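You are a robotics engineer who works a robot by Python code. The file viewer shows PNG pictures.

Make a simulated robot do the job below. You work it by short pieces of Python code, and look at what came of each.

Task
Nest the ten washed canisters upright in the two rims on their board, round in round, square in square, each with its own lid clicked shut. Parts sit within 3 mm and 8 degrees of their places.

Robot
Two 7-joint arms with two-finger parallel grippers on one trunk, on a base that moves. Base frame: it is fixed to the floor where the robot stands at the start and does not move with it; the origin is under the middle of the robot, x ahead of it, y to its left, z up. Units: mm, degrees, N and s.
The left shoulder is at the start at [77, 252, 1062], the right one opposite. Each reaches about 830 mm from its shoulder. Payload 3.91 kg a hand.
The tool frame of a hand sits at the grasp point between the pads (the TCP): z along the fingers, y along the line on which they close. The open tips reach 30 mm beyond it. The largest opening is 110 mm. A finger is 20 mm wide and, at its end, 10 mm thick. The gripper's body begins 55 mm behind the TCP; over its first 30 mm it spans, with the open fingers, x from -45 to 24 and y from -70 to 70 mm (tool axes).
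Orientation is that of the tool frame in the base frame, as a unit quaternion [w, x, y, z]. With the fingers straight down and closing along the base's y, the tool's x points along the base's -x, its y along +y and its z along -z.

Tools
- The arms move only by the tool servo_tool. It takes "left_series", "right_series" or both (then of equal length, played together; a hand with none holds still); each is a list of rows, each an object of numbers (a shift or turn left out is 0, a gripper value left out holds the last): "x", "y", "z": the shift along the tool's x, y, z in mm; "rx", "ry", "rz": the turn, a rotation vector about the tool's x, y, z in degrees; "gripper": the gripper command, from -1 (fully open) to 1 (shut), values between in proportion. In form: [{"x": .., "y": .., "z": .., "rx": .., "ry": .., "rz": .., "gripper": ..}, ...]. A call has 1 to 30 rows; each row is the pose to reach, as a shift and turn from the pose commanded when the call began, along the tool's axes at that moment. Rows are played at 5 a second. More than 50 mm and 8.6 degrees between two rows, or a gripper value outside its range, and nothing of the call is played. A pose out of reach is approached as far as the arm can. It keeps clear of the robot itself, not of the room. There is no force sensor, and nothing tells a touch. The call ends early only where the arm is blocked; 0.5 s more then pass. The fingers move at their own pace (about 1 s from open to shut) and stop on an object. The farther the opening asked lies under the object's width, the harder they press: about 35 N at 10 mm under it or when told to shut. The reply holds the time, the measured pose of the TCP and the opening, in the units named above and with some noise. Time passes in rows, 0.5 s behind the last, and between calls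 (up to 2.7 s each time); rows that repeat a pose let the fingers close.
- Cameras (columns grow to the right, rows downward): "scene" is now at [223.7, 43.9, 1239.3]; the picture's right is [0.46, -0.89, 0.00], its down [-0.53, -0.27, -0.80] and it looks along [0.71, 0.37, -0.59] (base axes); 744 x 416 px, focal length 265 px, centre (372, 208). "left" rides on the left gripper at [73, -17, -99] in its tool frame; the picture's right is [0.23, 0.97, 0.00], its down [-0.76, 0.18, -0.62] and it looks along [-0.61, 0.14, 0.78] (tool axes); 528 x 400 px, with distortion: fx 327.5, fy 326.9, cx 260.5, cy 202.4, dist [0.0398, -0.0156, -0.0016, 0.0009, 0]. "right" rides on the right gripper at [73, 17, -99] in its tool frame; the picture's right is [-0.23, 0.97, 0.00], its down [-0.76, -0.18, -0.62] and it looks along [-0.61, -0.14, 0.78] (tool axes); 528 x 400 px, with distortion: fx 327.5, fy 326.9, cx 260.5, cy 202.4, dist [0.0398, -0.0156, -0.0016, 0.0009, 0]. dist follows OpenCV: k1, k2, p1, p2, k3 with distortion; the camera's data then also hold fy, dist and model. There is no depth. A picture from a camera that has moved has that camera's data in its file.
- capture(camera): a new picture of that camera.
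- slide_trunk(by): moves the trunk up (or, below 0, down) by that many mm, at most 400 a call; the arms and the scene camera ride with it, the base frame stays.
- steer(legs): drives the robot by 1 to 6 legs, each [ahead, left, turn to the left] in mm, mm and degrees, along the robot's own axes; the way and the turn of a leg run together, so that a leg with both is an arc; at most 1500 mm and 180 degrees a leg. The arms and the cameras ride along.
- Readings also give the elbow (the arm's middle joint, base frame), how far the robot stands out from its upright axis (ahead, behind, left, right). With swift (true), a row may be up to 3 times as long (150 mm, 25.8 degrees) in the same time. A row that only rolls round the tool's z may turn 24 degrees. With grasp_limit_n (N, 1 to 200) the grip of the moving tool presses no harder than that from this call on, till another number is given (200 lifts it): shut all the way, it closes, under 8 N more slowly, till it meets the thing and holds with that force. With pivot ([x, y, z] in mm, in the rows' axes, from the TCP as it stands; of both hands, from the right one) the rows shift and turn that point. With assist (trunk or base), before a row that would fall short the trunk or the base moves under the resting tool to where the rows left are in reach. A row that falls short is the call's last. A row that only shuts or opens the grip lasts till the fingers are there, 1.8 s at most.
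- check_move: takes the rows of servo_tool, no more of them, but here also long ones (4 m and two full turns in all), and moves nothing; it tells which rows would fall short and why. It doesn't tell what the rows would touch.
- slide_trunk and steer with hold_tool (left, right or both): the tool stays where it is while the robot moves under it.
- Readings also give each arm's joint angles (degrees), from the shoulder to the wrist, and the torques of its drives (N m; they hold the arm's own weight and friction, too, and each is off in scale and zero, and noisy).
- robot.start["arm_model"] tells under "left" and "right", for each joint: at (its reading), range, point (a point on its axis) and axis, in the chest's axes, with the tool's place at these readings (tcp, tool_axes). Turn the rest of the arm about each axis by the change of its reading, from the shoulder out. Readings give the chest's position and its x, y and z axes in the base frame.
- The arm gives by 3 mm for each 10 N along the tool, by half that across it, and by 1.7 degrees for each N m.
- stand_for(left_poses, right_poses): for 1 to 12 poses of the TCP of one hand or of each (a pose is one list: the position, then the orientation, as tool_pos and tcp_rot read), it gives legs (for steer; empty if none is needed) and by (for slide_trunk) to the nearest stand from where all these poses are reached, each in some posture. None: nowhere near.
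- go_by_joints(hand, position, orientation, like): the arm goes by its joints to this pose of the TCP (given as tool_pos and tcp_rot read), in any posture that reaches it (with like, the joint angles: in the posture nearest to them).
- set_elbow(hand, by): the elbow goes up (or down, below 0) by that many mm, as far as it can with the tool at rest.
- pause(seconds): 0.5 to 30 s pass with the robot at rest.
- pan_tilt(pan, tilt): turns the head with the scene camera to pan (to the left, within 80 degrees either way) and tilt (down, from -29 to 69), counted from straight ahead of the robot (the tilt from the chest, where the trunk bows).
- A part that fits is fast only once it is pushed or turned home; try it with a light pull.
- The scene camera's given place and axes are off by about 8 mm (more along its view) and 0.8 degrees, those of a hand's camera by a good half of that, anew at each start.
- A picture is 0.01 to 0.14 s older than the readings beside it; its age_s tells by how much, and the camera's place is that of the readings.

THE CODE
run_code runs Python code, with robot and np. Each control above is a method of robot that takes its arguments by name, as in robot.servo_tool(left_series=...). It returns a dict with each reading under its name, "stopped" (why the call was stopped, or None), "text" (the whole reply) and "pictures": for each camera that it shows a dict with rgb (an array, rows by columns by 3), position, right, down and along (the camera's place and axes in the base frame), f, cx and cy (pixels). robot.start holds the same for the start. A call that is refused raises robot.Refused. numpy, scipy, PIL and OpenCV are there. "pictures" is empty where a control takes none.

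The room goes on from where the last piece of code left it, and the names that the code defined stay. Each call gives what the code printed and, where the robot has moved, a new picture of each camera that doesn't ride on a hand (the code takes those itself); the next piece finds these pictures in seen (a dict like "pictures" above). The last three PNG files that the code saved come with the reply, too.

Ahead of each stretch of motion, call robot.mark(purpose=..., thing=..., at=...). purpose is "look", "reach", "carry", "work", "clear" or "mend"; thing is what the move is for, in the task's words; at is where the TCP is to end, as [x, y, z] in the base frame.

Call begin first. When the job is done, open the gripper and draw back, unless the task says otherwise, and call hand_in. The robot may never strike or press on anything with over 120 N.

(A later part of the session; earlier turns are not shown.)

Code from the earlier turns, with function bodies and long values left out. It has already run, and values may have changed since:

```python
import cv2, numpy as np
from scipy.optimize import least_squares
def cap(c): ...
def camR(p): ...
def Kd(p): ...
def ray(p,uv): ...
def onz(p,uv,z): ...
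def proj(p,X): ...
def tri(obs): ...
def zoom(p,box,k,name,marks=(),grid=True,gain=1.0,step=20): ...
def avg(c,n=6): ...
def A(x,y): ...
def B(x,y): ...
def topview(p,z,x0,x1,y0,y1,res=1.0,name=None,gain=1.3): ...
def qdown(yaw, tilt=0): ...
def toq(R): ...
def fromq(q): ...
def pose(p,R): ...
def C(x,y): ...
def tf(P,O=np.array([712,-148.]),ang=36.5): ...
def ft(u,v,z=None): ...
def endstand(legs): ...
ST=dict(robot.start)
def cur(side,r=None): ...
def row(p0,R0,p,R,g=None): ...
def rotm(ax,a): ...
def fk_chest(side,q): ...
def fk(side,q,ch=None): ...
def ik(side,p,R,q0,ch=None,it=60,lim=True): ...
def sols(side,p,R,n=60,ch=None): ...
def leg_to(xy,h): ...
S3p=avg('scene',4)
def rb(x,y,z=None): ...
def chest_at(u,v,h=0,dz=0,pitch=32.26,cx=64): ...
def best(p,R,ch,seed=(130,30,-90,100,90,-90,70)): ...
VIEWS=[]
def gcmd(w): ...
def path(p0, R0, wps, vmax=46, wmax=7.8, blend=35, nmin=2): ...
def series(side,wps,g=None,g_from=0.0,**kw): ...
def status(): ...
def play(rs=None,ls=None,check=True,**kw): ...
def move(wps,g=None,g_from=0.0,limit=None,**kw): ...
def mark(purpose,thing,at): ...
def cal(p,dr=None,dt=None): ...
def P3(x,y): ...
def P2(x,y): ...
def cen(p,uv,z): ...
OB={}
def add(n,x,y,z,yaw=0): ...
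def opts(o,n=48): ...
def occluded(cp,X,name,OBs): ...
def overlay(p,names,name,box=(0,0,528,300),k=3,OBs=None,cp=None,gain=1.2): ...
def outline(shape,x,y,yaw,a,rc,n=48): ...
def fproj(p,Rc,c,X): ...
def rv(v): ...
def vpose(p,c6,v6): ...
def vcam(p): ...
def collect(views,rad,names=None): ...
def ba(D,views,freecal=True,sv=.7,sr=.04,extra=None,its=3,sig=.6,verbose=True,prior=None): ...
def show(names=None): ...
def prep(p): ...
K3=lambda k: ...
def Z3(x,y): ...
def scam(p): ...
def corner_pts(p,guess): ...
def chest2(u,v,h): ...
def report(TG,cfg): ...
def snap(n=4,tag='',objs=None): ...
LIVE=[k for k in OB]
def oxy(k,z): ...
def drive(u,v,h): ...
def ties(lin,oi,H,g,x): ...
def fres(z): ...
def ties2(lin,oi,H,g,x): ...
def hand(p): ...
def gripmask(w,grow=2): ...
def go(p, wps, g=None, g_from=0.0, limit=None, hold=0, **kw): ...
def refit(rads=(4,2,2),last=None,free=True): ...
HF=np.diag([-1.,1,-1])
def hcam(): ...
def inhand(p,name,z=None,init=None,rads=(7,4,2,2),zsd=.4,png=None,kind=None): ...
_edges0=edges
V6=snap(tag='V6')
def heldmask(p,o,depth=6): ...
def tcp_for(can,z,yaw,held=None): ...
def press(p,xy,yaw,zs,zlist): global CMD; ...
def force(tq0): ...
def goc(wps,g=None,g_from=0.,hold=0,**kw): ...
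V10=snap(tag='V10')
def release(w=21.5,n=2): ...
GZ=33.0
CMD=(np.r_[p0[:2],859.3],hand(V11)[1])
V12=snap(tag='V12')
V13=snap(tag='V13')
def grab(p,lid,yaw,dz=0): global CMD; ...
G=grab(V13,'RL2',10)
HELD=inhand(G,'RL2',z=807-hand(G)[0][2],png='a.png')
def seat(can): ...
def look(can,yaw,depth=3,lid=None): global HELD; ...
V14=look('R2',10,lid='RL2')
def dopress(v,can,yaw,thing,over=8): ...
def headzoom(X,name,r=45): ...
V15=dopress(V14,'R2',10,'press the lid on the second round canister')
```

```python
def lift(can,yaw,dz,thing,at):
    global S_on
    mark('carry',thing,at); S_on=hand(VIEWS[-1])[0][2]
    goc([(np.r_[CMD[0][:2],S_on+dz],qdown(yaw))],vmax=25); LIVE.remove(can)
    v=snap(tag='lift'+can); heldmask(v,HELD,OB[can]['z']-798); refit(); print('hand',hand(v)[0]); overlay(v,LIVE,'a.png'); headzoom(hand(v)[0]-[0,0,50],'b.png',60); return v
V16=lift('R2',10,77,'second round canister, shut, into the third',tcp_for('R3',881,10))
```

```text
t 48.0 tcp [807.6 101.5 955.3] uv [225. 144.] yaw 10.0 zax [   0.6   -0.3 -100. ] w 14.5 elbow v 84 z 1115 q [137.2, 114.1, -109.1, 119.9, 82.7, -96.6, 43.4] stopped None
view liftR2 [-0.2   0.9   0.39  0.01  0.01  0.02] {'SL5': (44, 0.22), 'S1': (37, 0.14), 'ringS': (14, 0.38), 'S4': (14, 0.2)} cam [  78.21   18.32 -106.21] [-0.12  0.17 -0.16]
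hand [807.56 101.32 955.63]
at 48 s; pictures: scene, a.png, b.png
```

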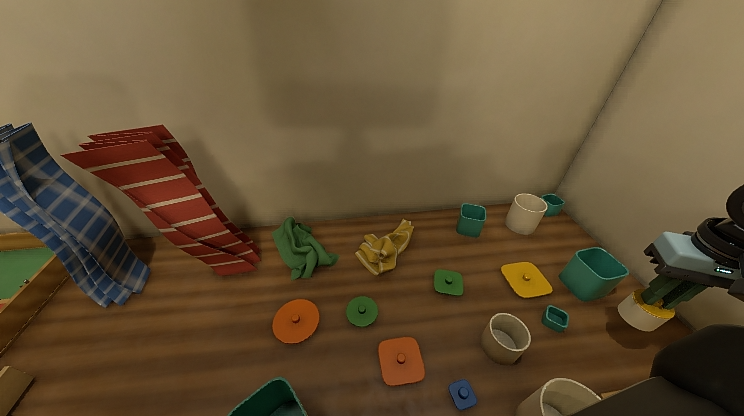

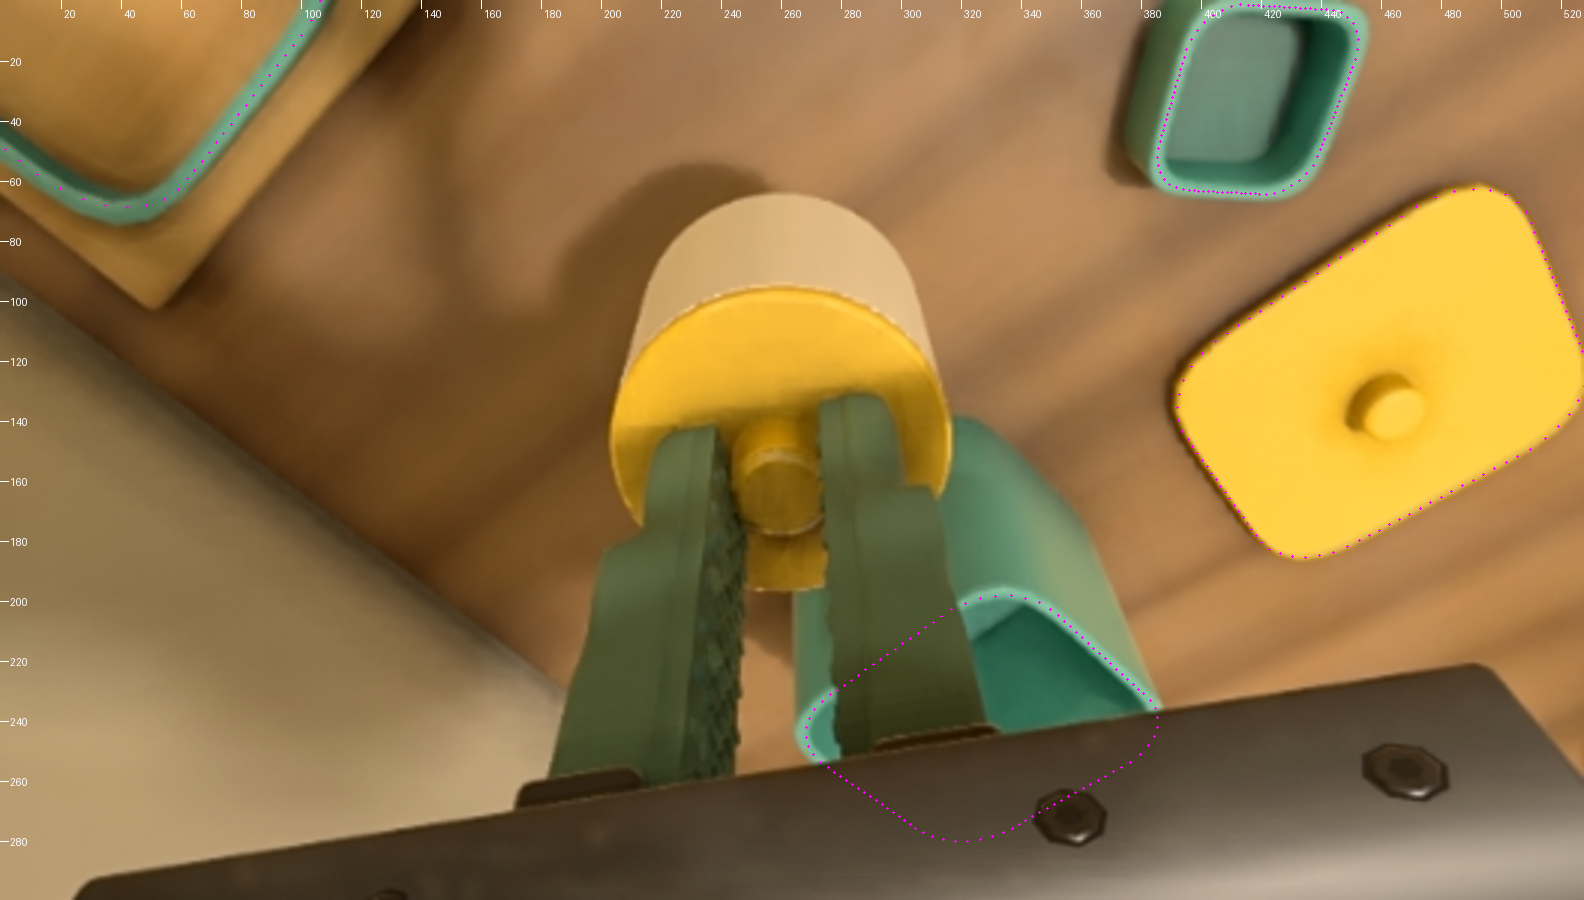

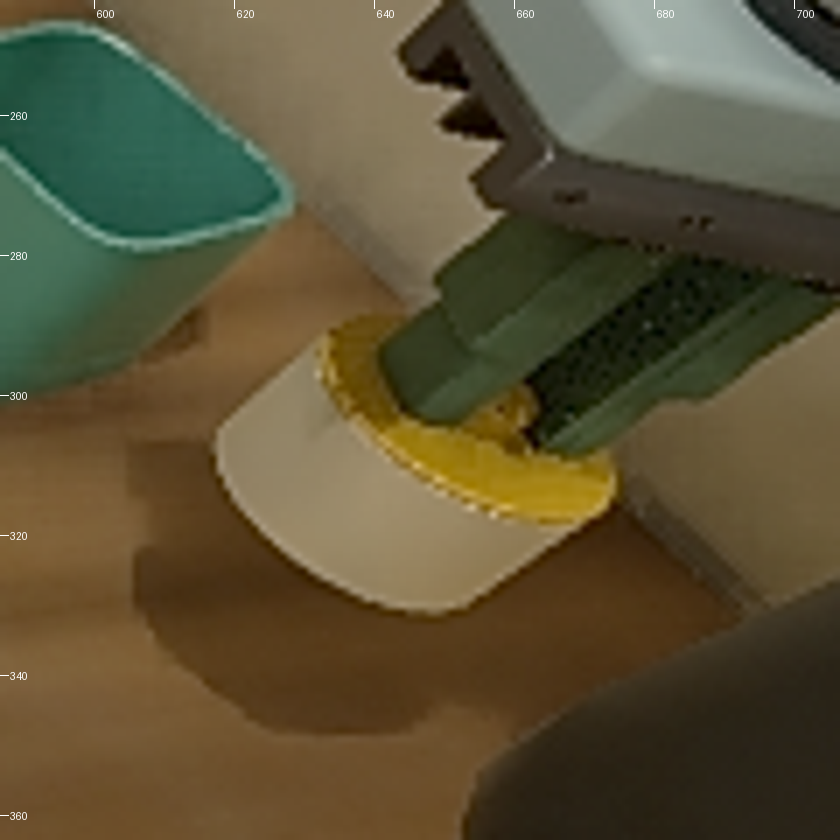

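```python
def bottom(v,zbot,a=None):
    # centre of the held canister's foot in the hand frame, from its near lower edge
    o=dict(HELD,z=zbot); 
    if a: o['a']=a
    cp=hcam(); Rc=camR(cp); m=gripmask(15)
    for rad in (4,2,2):
        X,N=opts(o,96); e,n,ok=_edges0(v,cp,X,N,'grad',rad,m)
        d=cp['position']-X; ok&=(N[:,:2]*d[:,:2]).sum(1)/np.linalg.norm(d[:,:2],axis=1)>.3
        def f(q):
            P,_=outline(o['shape'],q[0],q[1],o['yaw'],o['a'],o['rc'],96)
            return np.r_[((fproj(cp,Rc,cp['position'],np.c_[P,np.full(96,zbot)])-e)*n).sum(1)[ok],(q-[HELD['x'],HELD['y']])*.1]
        s=least_squares(f,[o['x'],o['y']],loss='soft_l1',f_scale=.5); o['x'],o['y']=s.x
    print('foot in hand',s.x,'lid',HELD['x'],HELD['y'],ok.sum(),np.median(abs(s.fun)).round(2)); return s.x
bottom(V16,-(878.3-799.7)); bottom(V15,-(878.3-799.7))
go(V16,[(tcp_for('R3',954,10)+np.r_[ft(0,-25)-ft(0,0),0],qdown(10)),(tcp_for('R3',950,10),qdown(10))],vmax=34)
V17=look('R3',10,45)
```

```text
foot in hand [0.03 0.14] lid 0.35065477371438486 0.1172851216431287 28 0.03
foot in hand [0.16 0.13] lid 0.35065477371438486 0.1172851216431287 28 0.07
t 50.4 tcp [679.1 297.9 950.1] uv [239. 378.] yaw 10.0 zax [   0.4    0.2 -100. ] w 14.5 elbow v 105 z 1172 q [129.0, 81.4, -111.5, 140.2, 86.1, -83.9, 95.1] stopped None
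view overR3 [-0.7   0.01 -0.2  -0.03  0.02  0.  ] {'SL3': (48, 0.23), 'R3': (17, 0.63), 'S1': (39, 0.19)} cam [  78.23   18.36 -106.21] [-0.14  0.16 -0.15]
hand [678.12 298.33 949.66] want [678.01 295.89] seat 898.5775289271286
R3     [678.34 296.07 862.59  -3.52  32.64  12.78] uv [237. 377.] [0.37 0.28 0.55 3.61 0.14 3.  ]
at 50 s; pictures: scene, a.png
```

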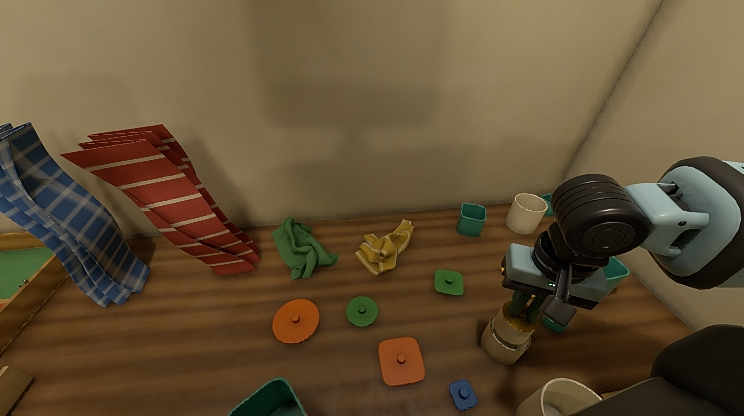

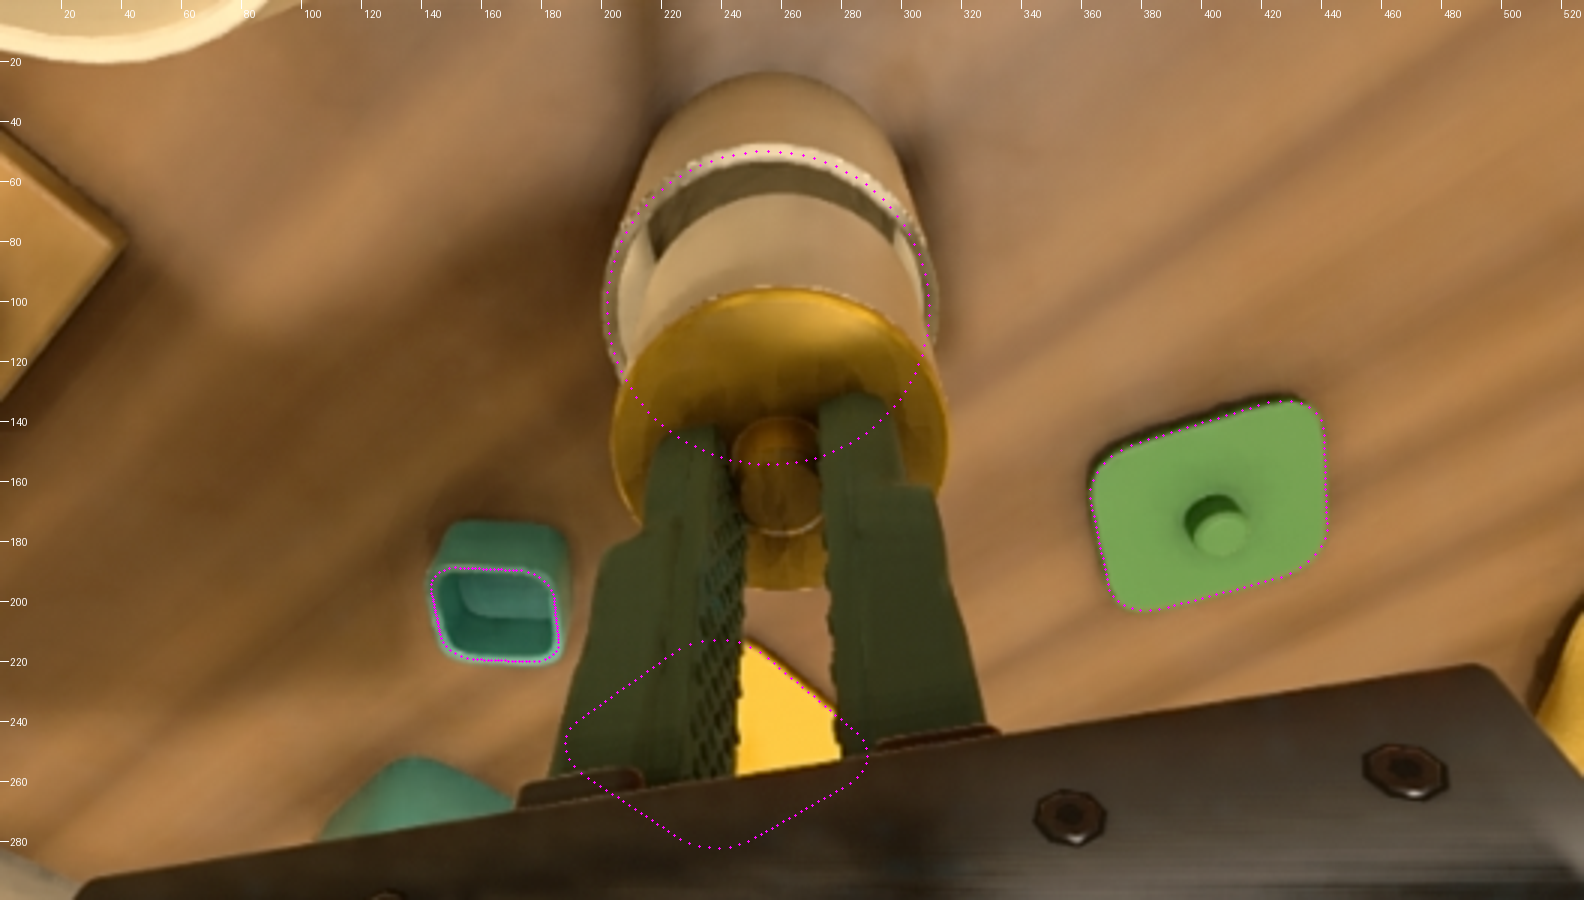

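```python
HELD.update(x=.15,y=.13)
def lower(v,can,yaw,gap=5):
    p0,R0=hand(v); t=tcp_for(can,S_on+2.8+gap,yaw)
    rs=[row(p0,R0,np.r_[t[:2],p0[2]-2],qdown(yaw))]+[row(p0,R0,q,R) for q,R,s in path(np.r_[t[:2],p0[2]-2],qdown(yaw),[(t,qdown(yaw))],vmax=18)]
    play(rs)
    w=snap(tag='in'+can); refit(); print('hand',hand(w)[0],'want',tcp_for(can,S_on+2.8,yaw))
    uv=proj(vcam(w),opts(OB[can])[0]); lo=np.maximum(uv.min(0)-30,0).astype(int); hi=np.minimum(uv.max(0)+30,[528,400]).astype(int)
    overlay(w,[can],'a.png',box=(lo[0],lo[1],hi[0],hi[1]),k=int(1100/(hi-lo).max())); return w
V18=lower(V17,'R3',10)
```

```text
t 52.0 tcp [676.8 294.8 887.5] uv [235. 377.] yaw 10.1 zax [  -0.6   -0.1 -100. ] w 14.5 elbow v 111 z 1164 q [125.6, 79.5, -121.6, 138.0, 76.3, -74.9, 96.2] stopped None
view inR3 [ 0.19  0.07 -0.18  0.02 -0.01  0.  ] {'SL3': (26, 0.21), 'R3': (27, 0.28), 'S1': (25, 0.36)} cam [  78.29   18.33 -106.21] [-0.14  0.17 -0.15]
hand [677.5  294.74 886.53] want [678.35 296.1  881.08]
at 52 s; pictures: scene, a.png
```

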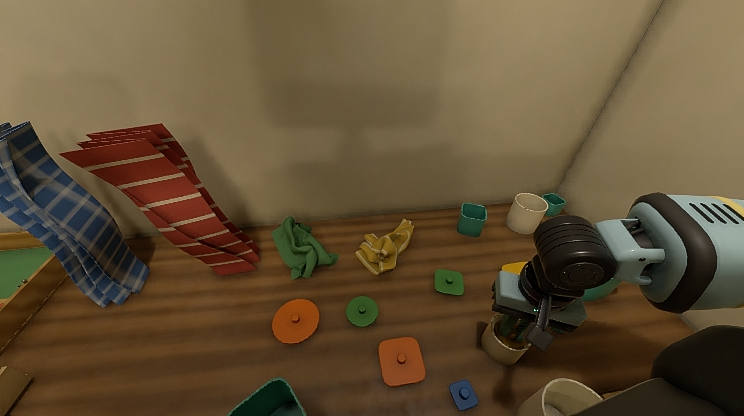

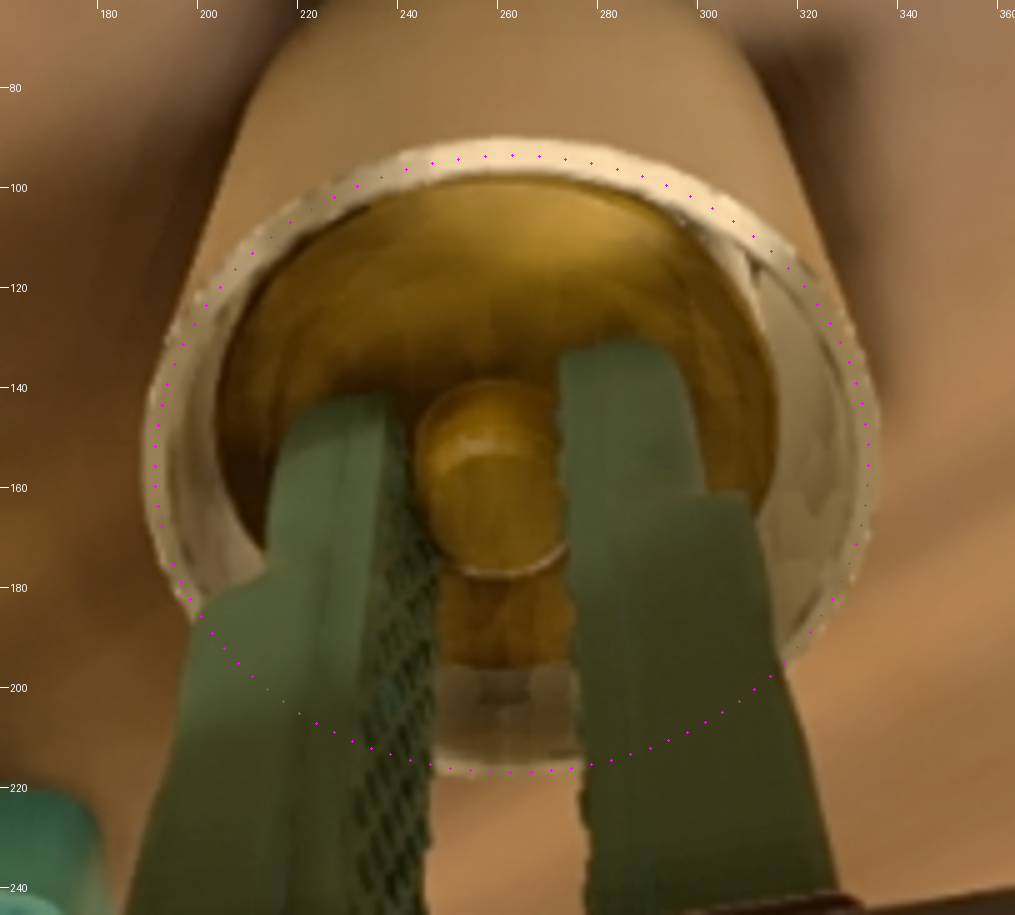

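```python
def heldpt(v,z):
    p0,R0=hand(v); return p0+R0.apply(HF@np.array([HELD['x'],HELD['y'],z]))
def setdown(v,can,floor=2.8,w=22,gain=.9):
    global CMD
    p0,R0=hand(v); foot=heldpt(v,-(S_on-799.7)*.75); d=(np.array([OB[can]['x'],OB[can]['y']])-foot[:2])*gain
    t=np.r_[p0[:2]+d,S_on+floor-1.2]; print('shift',d)
    rs=[row(p0,R0,np.r_[t[:2],p0[2]-1.5],R0),row(p0,R0,t,R0),row(p0,R0,t,R0)]
    rs+=[dict(rs[-1],gripper=gcmd(w))]
    play(rs); CMD=(t,R0)
def nested(v,lid,can,zl):
    # where the inner lid sits in the outer canister, both fitted in one picture
    cp=vcam(v); Rc=camR(cp); out=[]
    o=dict(OB[lid],x=OB[can]['x'],y=OB[can]['y'],z=zl,yaw=OB[can]['yaw']); c=dict(OB[can])
    inner=np.ones((400,528),np.uint8); cv2.fillConvexPoly(inner,cv2.convexHull(proj(cp,opts(dict(c,a=c['a']-2.3),96)[0]).astype(np.float32)).astype(np.int32),0)
    gm=gripmask(v['width'])
    for ob,kind,m in ((o,'lid',gm|inner),(c,'rim',gm)):
        for rad in (5,3,2):
            X,N=opts(ob,96); px=327/np.linalg.norm(X.mean(0)-cp['position']); e,n,ok=_edges0(v,cp,X,N,kind,rad,m,sig=px*.75)
            def f(q):
                P,_=outline(ob['shape'],q[0],q[1],q[2],ob['a'],ob['rc'],96)
                return np.r_[((fproj(cp,Rc,cp['position'],np.c_[P,np.full(96,ob['z'])])-e)*n).sum(1)[ok],(q-[ob['x'],ob['y'],ob['yaw']])*.02]
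            s=least_squares(f,[ob['x'],ob['y'],ob['yaw']],loss='soft_l1',f_scale=.5); ob['x'],ob['y'],ob['yaw']=s.x
        out.append((ok.sum(),np.median(abs(s.fun)).round(2)))
    print('inner minus outer: %.2f %.2f yaw %.1f'%(o['x']-c['x'],o['y']-c['y'],o['yaw']-c['yaw']),'outer moved %.2f %.2f'%(c['x']-OB[can]['x'],c['y']-OB[can]['y']),out)
    uv=proj(cp,opts(c,96)[0]); lo=np.maximum(uv.min(0)-25,0).astype(int); hi=np.minimum(uv.max(0)+25,[528,400]).astype(int)
    zoom(v,(lo[0],lo[1],hi[0],hi[1]),int(900/(hi-lo).max()),'n.png',marks=[uv,proj(cp,opts(o,96)[0])],gain=1.3)
nested(V12,'RL1','R2',828.)
setdown(V18,'R3')
V19=snap(tag='set R3'); refit(); nested(V19,'RL2','R3',847.8)
```

```text
inner minus outer: 0.91 -1.05 yaw 0.1 outer moved -0.03 -0.15 [(np.int64(61), np.float64(0.18)), (np.int64(68), np.float64(0.33))]
shift [1.07 1.32]
t 53.1 tcp [678.7 295.6 880.7] uv [237. 376.] yaw 10.0 zax [  -0.4   -0.  -100. ] w 22.2 elbow v 108 z 1167 q [124.6, 79.0, -121.8, 137.4, 75.2, -74.1, 96.3] stopped None
view set R3 [-0.25  0.52 -0.24  0.02  0.01  0.02] {'SL3': (25, 0.2), 'R3': (25, 0.37), 'S1': (21, 0.26)} cam [  78.3    18.34 -106.21] [-0.15  0.18 -0.15]
inner minus outer: 0.92 -0.70 yaw 17.1 outer moved 0.01 0.06 [(np.int64(31), np.float64(0.13)), (np.int64(52), np.float64(0.27))]
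at 53 s; pictures: scene, n.png
```

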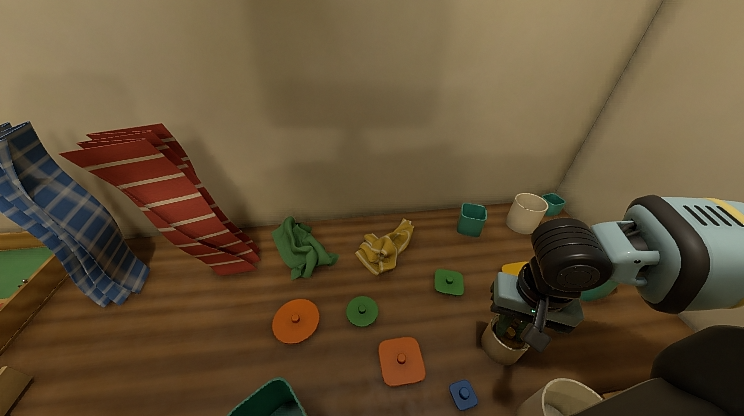

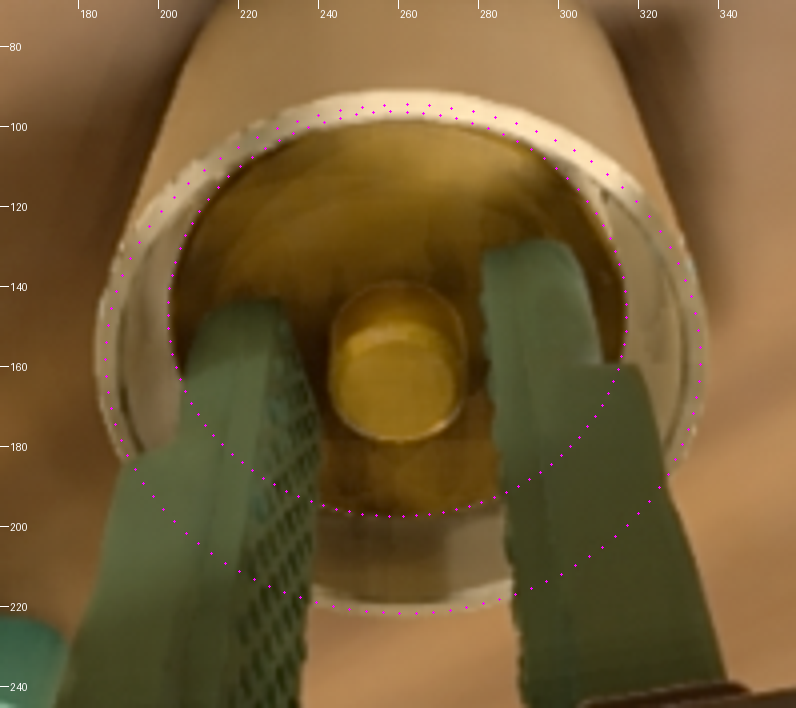

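```python
mark('clear','second round canister',np.r_[CMD[0][:2],920])
mark('reach','lid of the third round canister',oxy('RL3',840))
def reach(lid,yaw,zup,via=(),y0=None):
    p0,R0=CMD
    wps=[(np.r_[p0[:2],zup],R0)]+list(via)+[(oxy(lid,905),qdown(yaw)),(oxy(lid,807+GZ+22),qdown(yaw))]
    pts=path(p0,R0,wps,blend=22)
    rs=[row(p0,R0,q,R,(gcmd(30) if np.linalg.norm(q[:2]-p0[:2])>45 else None)) for q,R,s in pts]
    play(rs); v=snap(tag='reach'+lid); refit(); print(hand(v)[0],oxy(lid,807+GZ)); show([lid]); overlay(v,LIVE,'a.png'); return v
V20=reach('RL3',20,935)
```

```text
t 55.7 tcp [611.8 563.9 862.5] uv [343. 632.] yaw 19.8 zax [   0.3   -0.4 -100. ] w 30.8 elbow v 352 z 1163 q [116.2, 25.6, -112.1, 101.7, 87.5, -69.0, 103.0] stopped None
view reachRL3 [-0.55  0.15 -0.26  0.01  0.02 -0.01] {'SL3': (18, 0.32), 'SL4': (14, 0.19), 'RL3': (34, 0.24)} cam [  78.24   18.35 -106.21] [-0.17  0.16 -0.12]
[611.36 563.46 863.15] [611.16 562.8  840.  ]
RL3    [611.16 562.8  807.25   5.56  34.01  14.28] uv [342. 631.] [0.48 0.4  0.54 3.59 0.13 3.  ]
at 56 s; pictures: scene, a.png
```

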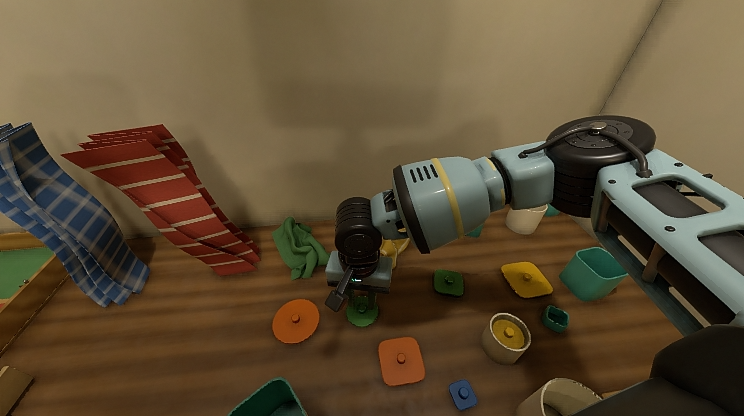

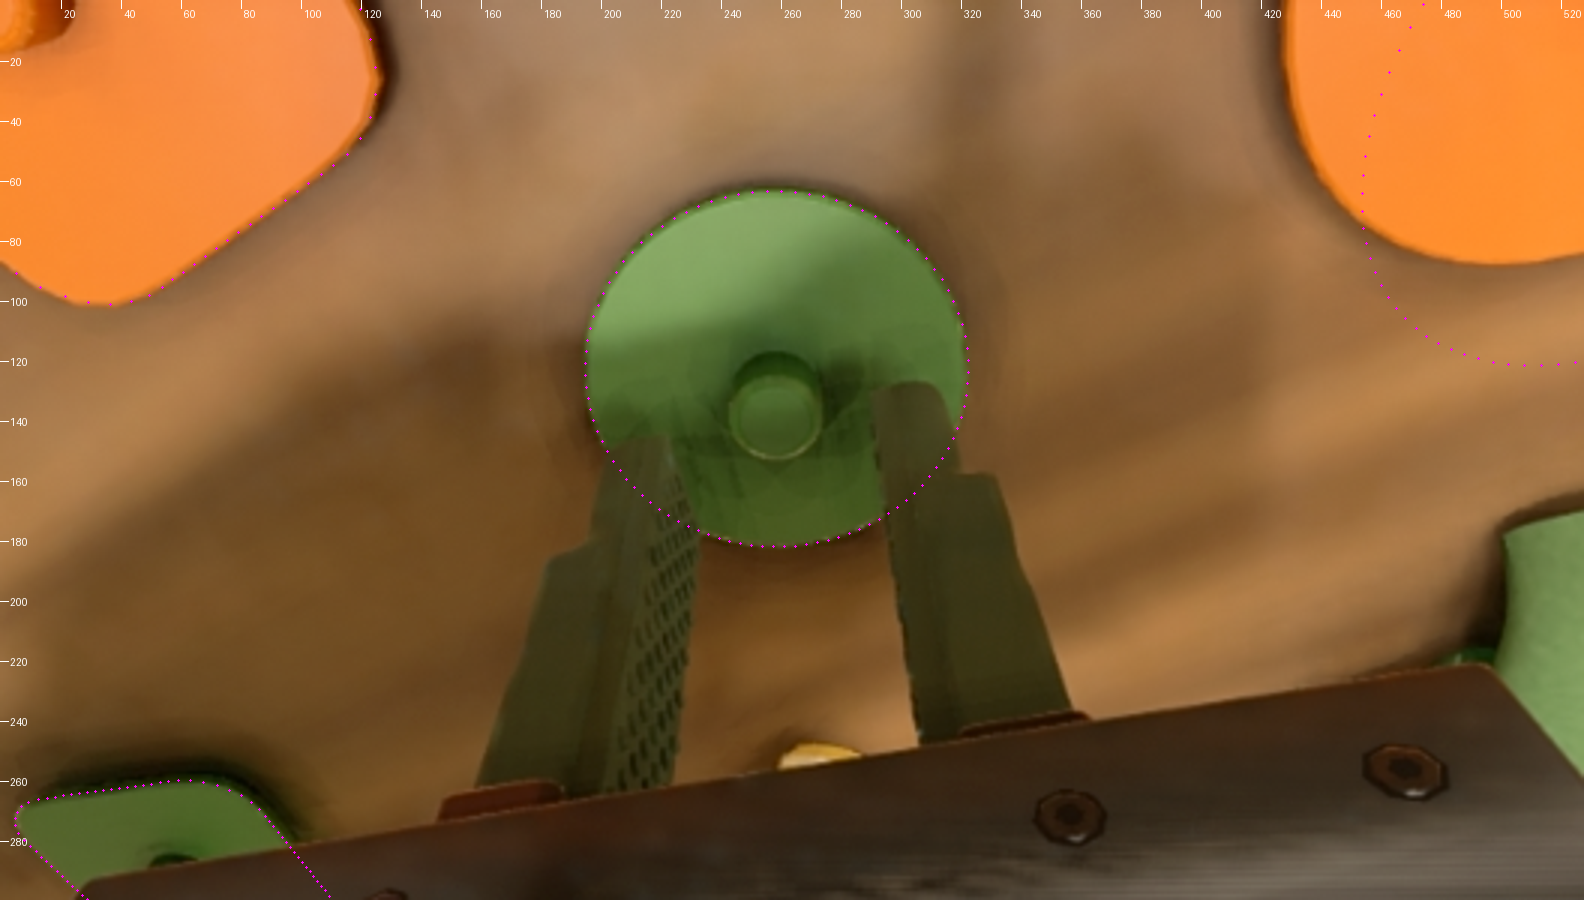

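```python
c=onz(scam(S3p),Z3(486,490),817)[0]; OB['RL5'].update(x=c[0],y=c[1],z=807.2,a=47.); OB['S5'].update(z=902.3,a=43.9,rc=21.); print(c)
G=grab(V20,'RL3',20)
HELD=inhand(G,'RL3',z=807-hand(G)[0][2],png='b.png')
assert 13<ST['right_width']<16.5
mark('carry','lid of the third round canister',tcp_for('R3',seat('R3'),20))
goc([(np.r_[CMD[0][:2],925],qdown(20)),(tcp_for('R3',942,20),qdown(20)),(tcp_for('R3',seat('R3')+20,20),qdown(20))],vmax=44,blend=30)
V21=look('R3',20,lid='RL3')
```

```text
[525.56 665.52 817.  ]
t 57.2 tcp [612.  562.7 839.7] uv [342. 631.] yaw 20.3 zax [   0.4    0.1 -100. ] w 14.5 elbow v 352 z 1153 q [113.7, 25.2, -113.0, 100.4, 85.1, -67.4, 102.5] stopped None
hand [611.82 562.07 839.84]
in hand RL3 [ -1.13   0.17 -32.67   5.87] n 61 mad 0.14
t 59.8 tcp [678.9 296.  918.5] uv [237. 377.] yaw 20.3 zax [   0.4    0.1 -100. ] w 14.5 elbow v 105 z 1166 q [128.3, 81.0, -116.9, 139.7, 81.0, -80.0, 85.2] stopped None
in hand RL3 [ -1.83   0.04 -32.67  16.35] n 62 mad 0.32
held before -1.1289813415994319 0.17067728626618345 5.872604612077103
view overR3 [-0.09 -0.14 -0.35 -0.01  0.01  0.01] {'SL3': (34, 0.14), 'S1': (48, 0.22)} cam [  78.27   18.35 -106.21] [-0.17  0.16 -0.12]
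hand [678.77 295.65 918.35] want [679.84 296.48] seat 897.4957728611278
R3     [678.72 296.25 862.63  -7.42  32.92  12.78] uv [237. 377.] [0.34 0.25 0.52 1.72 0.11 3.  ]
at 60 s; pictures: scene, b.png, a.png
```

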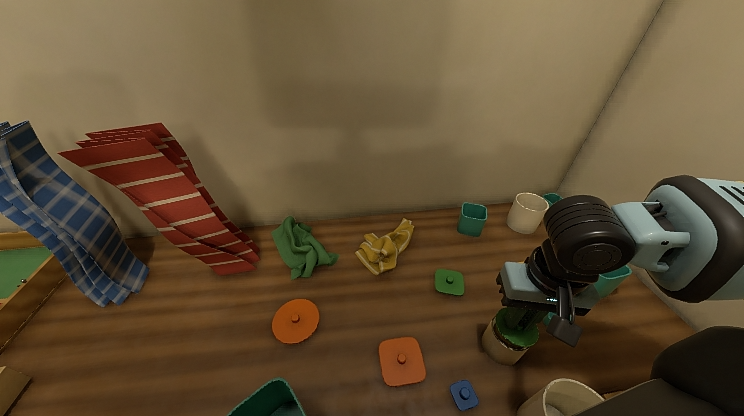

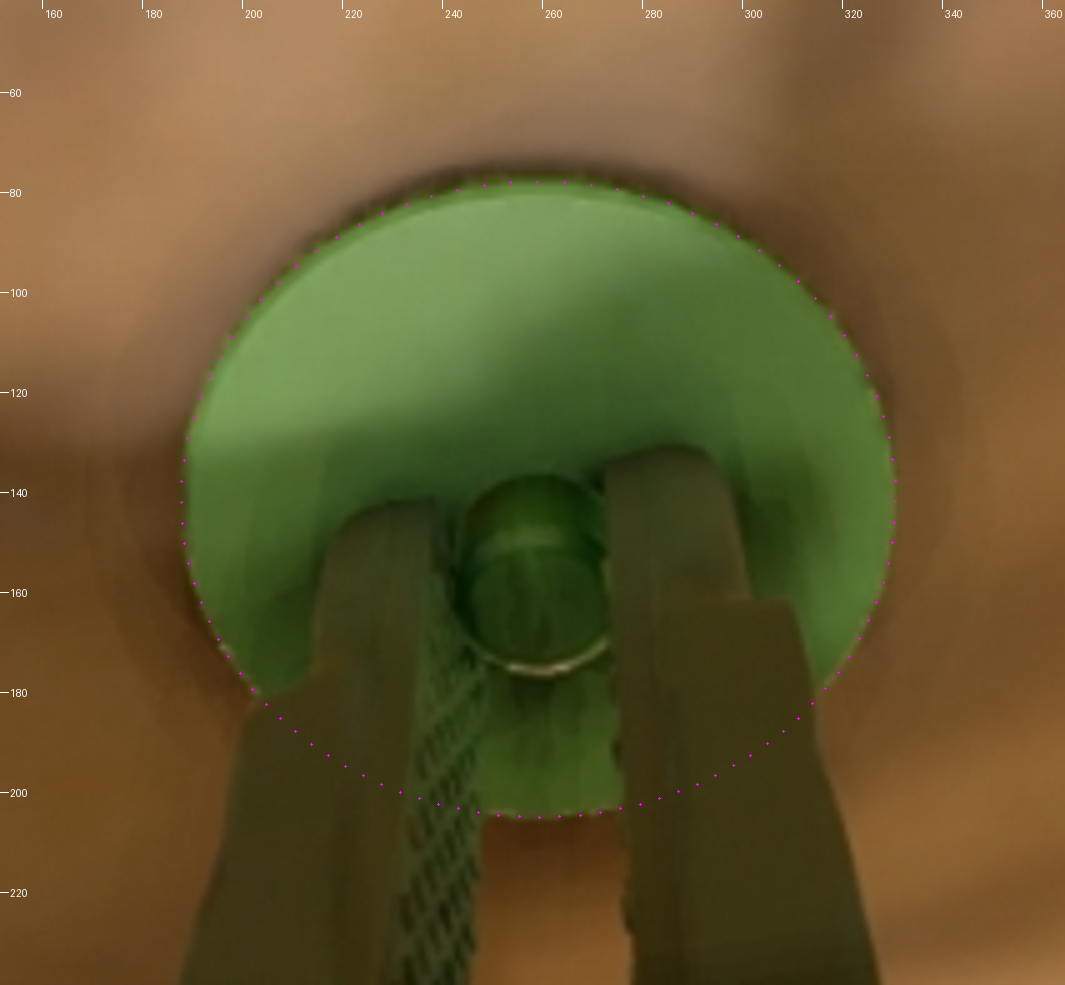

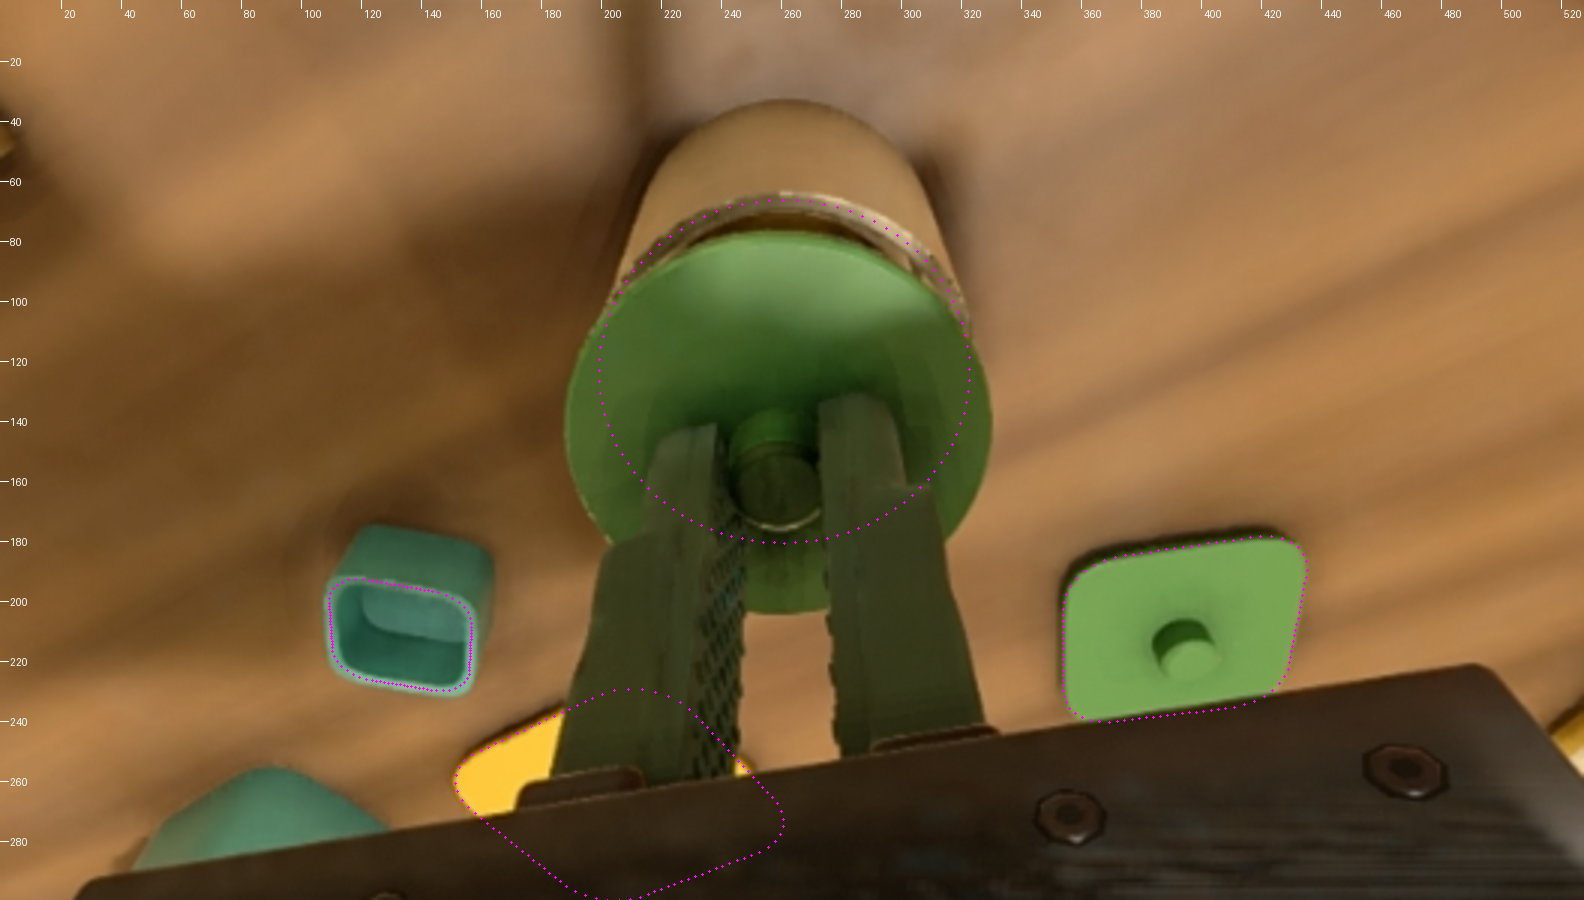

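```python
def outer(can): return (21,27.45,33.95,40.45,46.9)[int(can[1])-1]-(1.6 if can[0]=='S' else 0)
def footfit(v,can,mask=None,zb=799.7,png=None):
    o=dict(OB[can],z=zb,a=outer(can),rc=outer(can)*.47); cp=vcam(v); Rc=camR(cp); m=v['mask'] if mask is None else mask
    for rad in (4,2,2):
        X,N=opts(o,96); e,n,ok=_edges0(v,cp,X,N,'grad',rad,m)
        d=cp['position']-X; ok&=(N[:,:2]*d[:,:2]).sum(1)/np.linalg.norm(d[:,:2],axis=1)>.25
        def f(q):
            P,_=outline(o['shape'],q[0],q[1],q[2],o['a'],o['rc'],96)
            return np.r_[((fproj(cp,Rc,cp['position'],np.c_[P,np.full(96,zb)])-e)*n).sum(1)[ok],(q-[OB[can]['x'],OB[can]['y'],OB[can]['yaw']])*[.3,.3,.3 if can[0]=='S' else 30]]
        s=least_squares(f,[o['x'],o['y'],o['yaw']],loss='soft_l1',f_scale=.4); o['x'],o['y'],o['yaw']=s.x
    print('foot',can,s.x,'rim fit',np.array([OB[can][k] for k in('x','y','yaw')]),ok.sum(),np.median(abs(s.fun)).round(2)); return s.x
footfit(V21,'R3');footfit(V17,'R3');footfit(V14,'R2');footfit(V10,'R2');footfit(V6,'R1')
```

```text
foot R3 [678.55 296.5   -7.42] rim fit [678.72 296.25  -7.42] 24 0.06
foot R3 [678.3  296.46  -7.42] rim fit [678.72 296.25  -7.42] 24 0.07
foot R2 [807.35 101.98 -11.33] rim fit [806.73 102.02 -11.33] 30 0.09
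foot R2 [806.63 101.78 -11.33] rim fit [806.73 102.02 -11.33] 29 0.07
foot R1 [864.45  25.22  -1.06] rim fit [864.38  25.64  -1.06] 32 0.05
at 60 s; pictures: none, as the robot has not moved
```

```python
HELD.update(x=-1.4,y=.1); OB['R3'].update(x=678.55,y=296.4)
V22=dopress(V21,'R3',20,'press the lid on the third round canister')
```

```text
t 61.3 tcp [680.3 296.9 897. ] uv [239. 376.] yaw 19.9 zax [   0.1    0.4 -100. ] w 14.5 elbow v 109 z 1167 q [125.5, 79.6, -119.5, 137.7, 77.5, -76.0, 85.7] stopped None
force [  2.26   2.04 -26.57]
view pressedR3 [ 0.17  0.66  0.06  0.01 -0.01  0.03] {'SL3': (27, 0.23), 'S1': (48, 0.28)} cam [  78.2    18.36 -106.21] [-0.17  0.16 -0.13]
hand [680.32 297.35 897.7 ] seat [679.9  296.78 897.5 ]
at 61 s; pictures: scene, a.png, b.png
```

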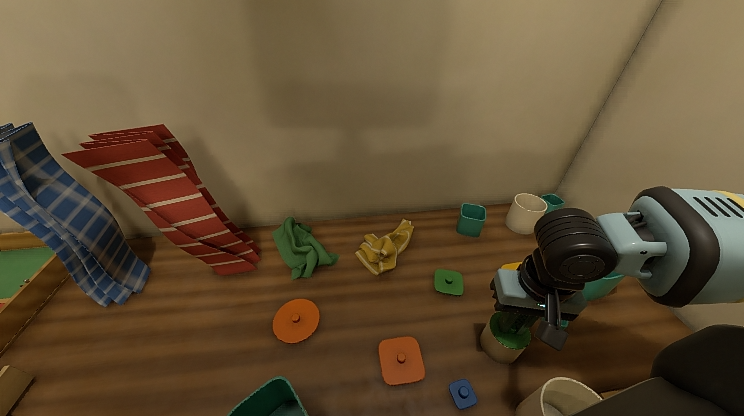

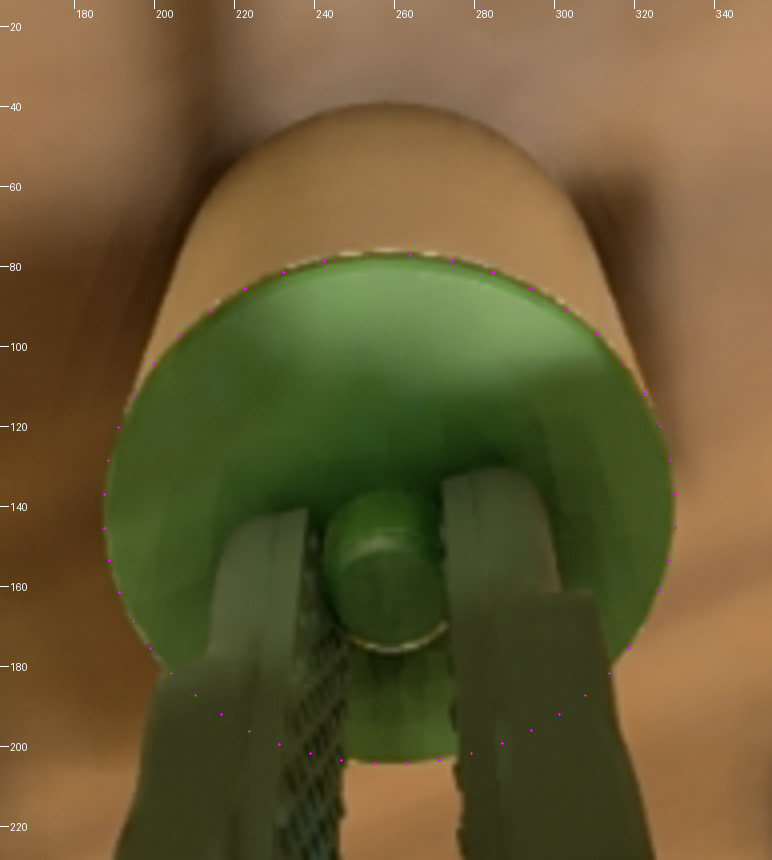

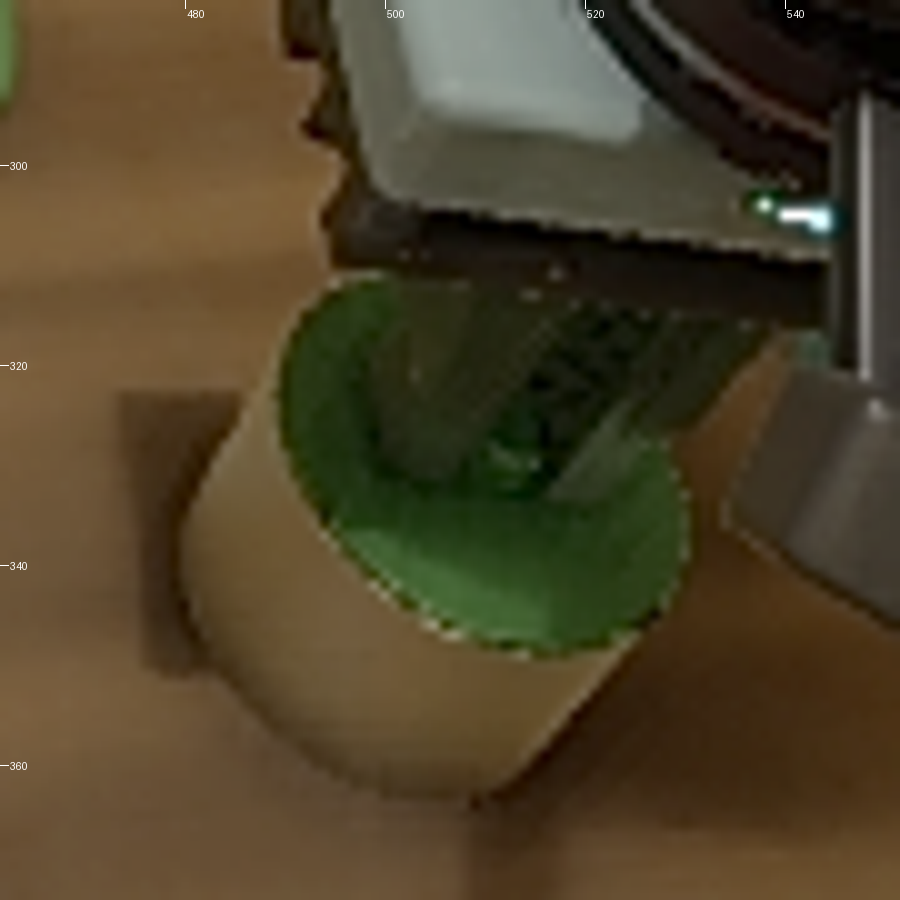

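```python
V23=lift('R3',20,97,'third round canister, shut, into the fourth',tcp_for('R4',900,10))
bottom(V23,-(S_on-799.7),a=33.95)
for c in [(-110,570,22),(-110,590,20),(-120,560,22)]:
    ch=chest2(*c)
    for nm,p,R in [('R4lo',oxy('R4',900),qdown(15)),('R4hi',oxy('R4',995),qdown(15)),('S2',ft(580,52,855),qdown(34,22)),('S2hi',ft(560,60,950),qdown(34,22))]:
        b=best(p,R,ch); print(c,nm,None if b is None else (round(b[0]),b[1].round(),tf(fk('right',b[1],ch)[2][3]).round()))
```

```text
t 63.1 tcp [681.4 296.  994. ] uv [240. 375.] yaw 19.8 zax [  -0.1    0.6 -100. ] w 14.5 elbow v 100 z 1182 q [134.7, 82.4, -107.0, 139.8, 94.3, -89.8, 83.7] stopped None
view liftR3 [ 0.25  0.2   0.15  0.   -0.01  0.01] {'SL3': (48, 0.11), 'SL5': (16, 0.1), 'S1': (48, 0.19), 'S4': (14, 0.07)} cam [  78.22   18.35 -106.21] [-0.17  0.16 -0.13]
hand [681.78 295.89 994.15]
foot in hand [-1.53 -0.34] lid -1.4 0.1 26 0.05
(-110, 570, 22) R4lo (38, array([ 119.,   77., -109.,   71.,   96.,  -76.,   36.]), array([250., 100.]))
(-110, 570, 22) R4hi (26, array([ 138.,   78., -115.,   72.,   95.,  -89.,   37.]), array([243.,  96.]))
(-110, 570, 22) S2 (64, array([ 71.,  83., -64.,  64.,  91., -50.,   5.]), array([215.,  77.]))
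(-110, 570, 22) S2hi (55, array([ 58.,  92., -43.,  76.,  90., -60.,  11.]), array([183.,  57.]))
(-110, 590, 20) R4lo (38, array([ 118.,   74., -109.,   66.,   97.,  -76.,   32.]), array([248., 119.]))
(-110, 590, 20) R4hi (27, array([ 136.,   75., -116.,   68.,   97.,  -88.,   33.]), array([240., 115.]))
(-110, 590, 20) S2 (65, array([ 86.,  79., -80.,  58.,  95., -50.,  -0.]), array([217.,  99.]))
(-110, 590, 20) S2hi (53, array([110.,  88., -92.,  72.,  89., -62.,   7.]), array([182.,  75.]))
(-120, 560, 22) R4lo (38, array([ 118.,   75., -109.,   69.,   97.,  -76.,   36.]), array([250.,  99.]))
(-120, 560, 22) R4hi (27, array([ 137.,   76., -116.,   70.,   96.,  -88.,   37.]), array([243.,  94.]))
(-120, 560, 22) S2 (66, array([ 86.,  81., -81.,  63.,  93., -49.,   6.]), array([216.,  74.]))
(-120, 560, 22) S2hi (53, array([110.,  90., -92.,  75.,  87., -62.,  12.]), array([182.,  51.]))
at 63 s; pictures: scene, a.png, b.png
```

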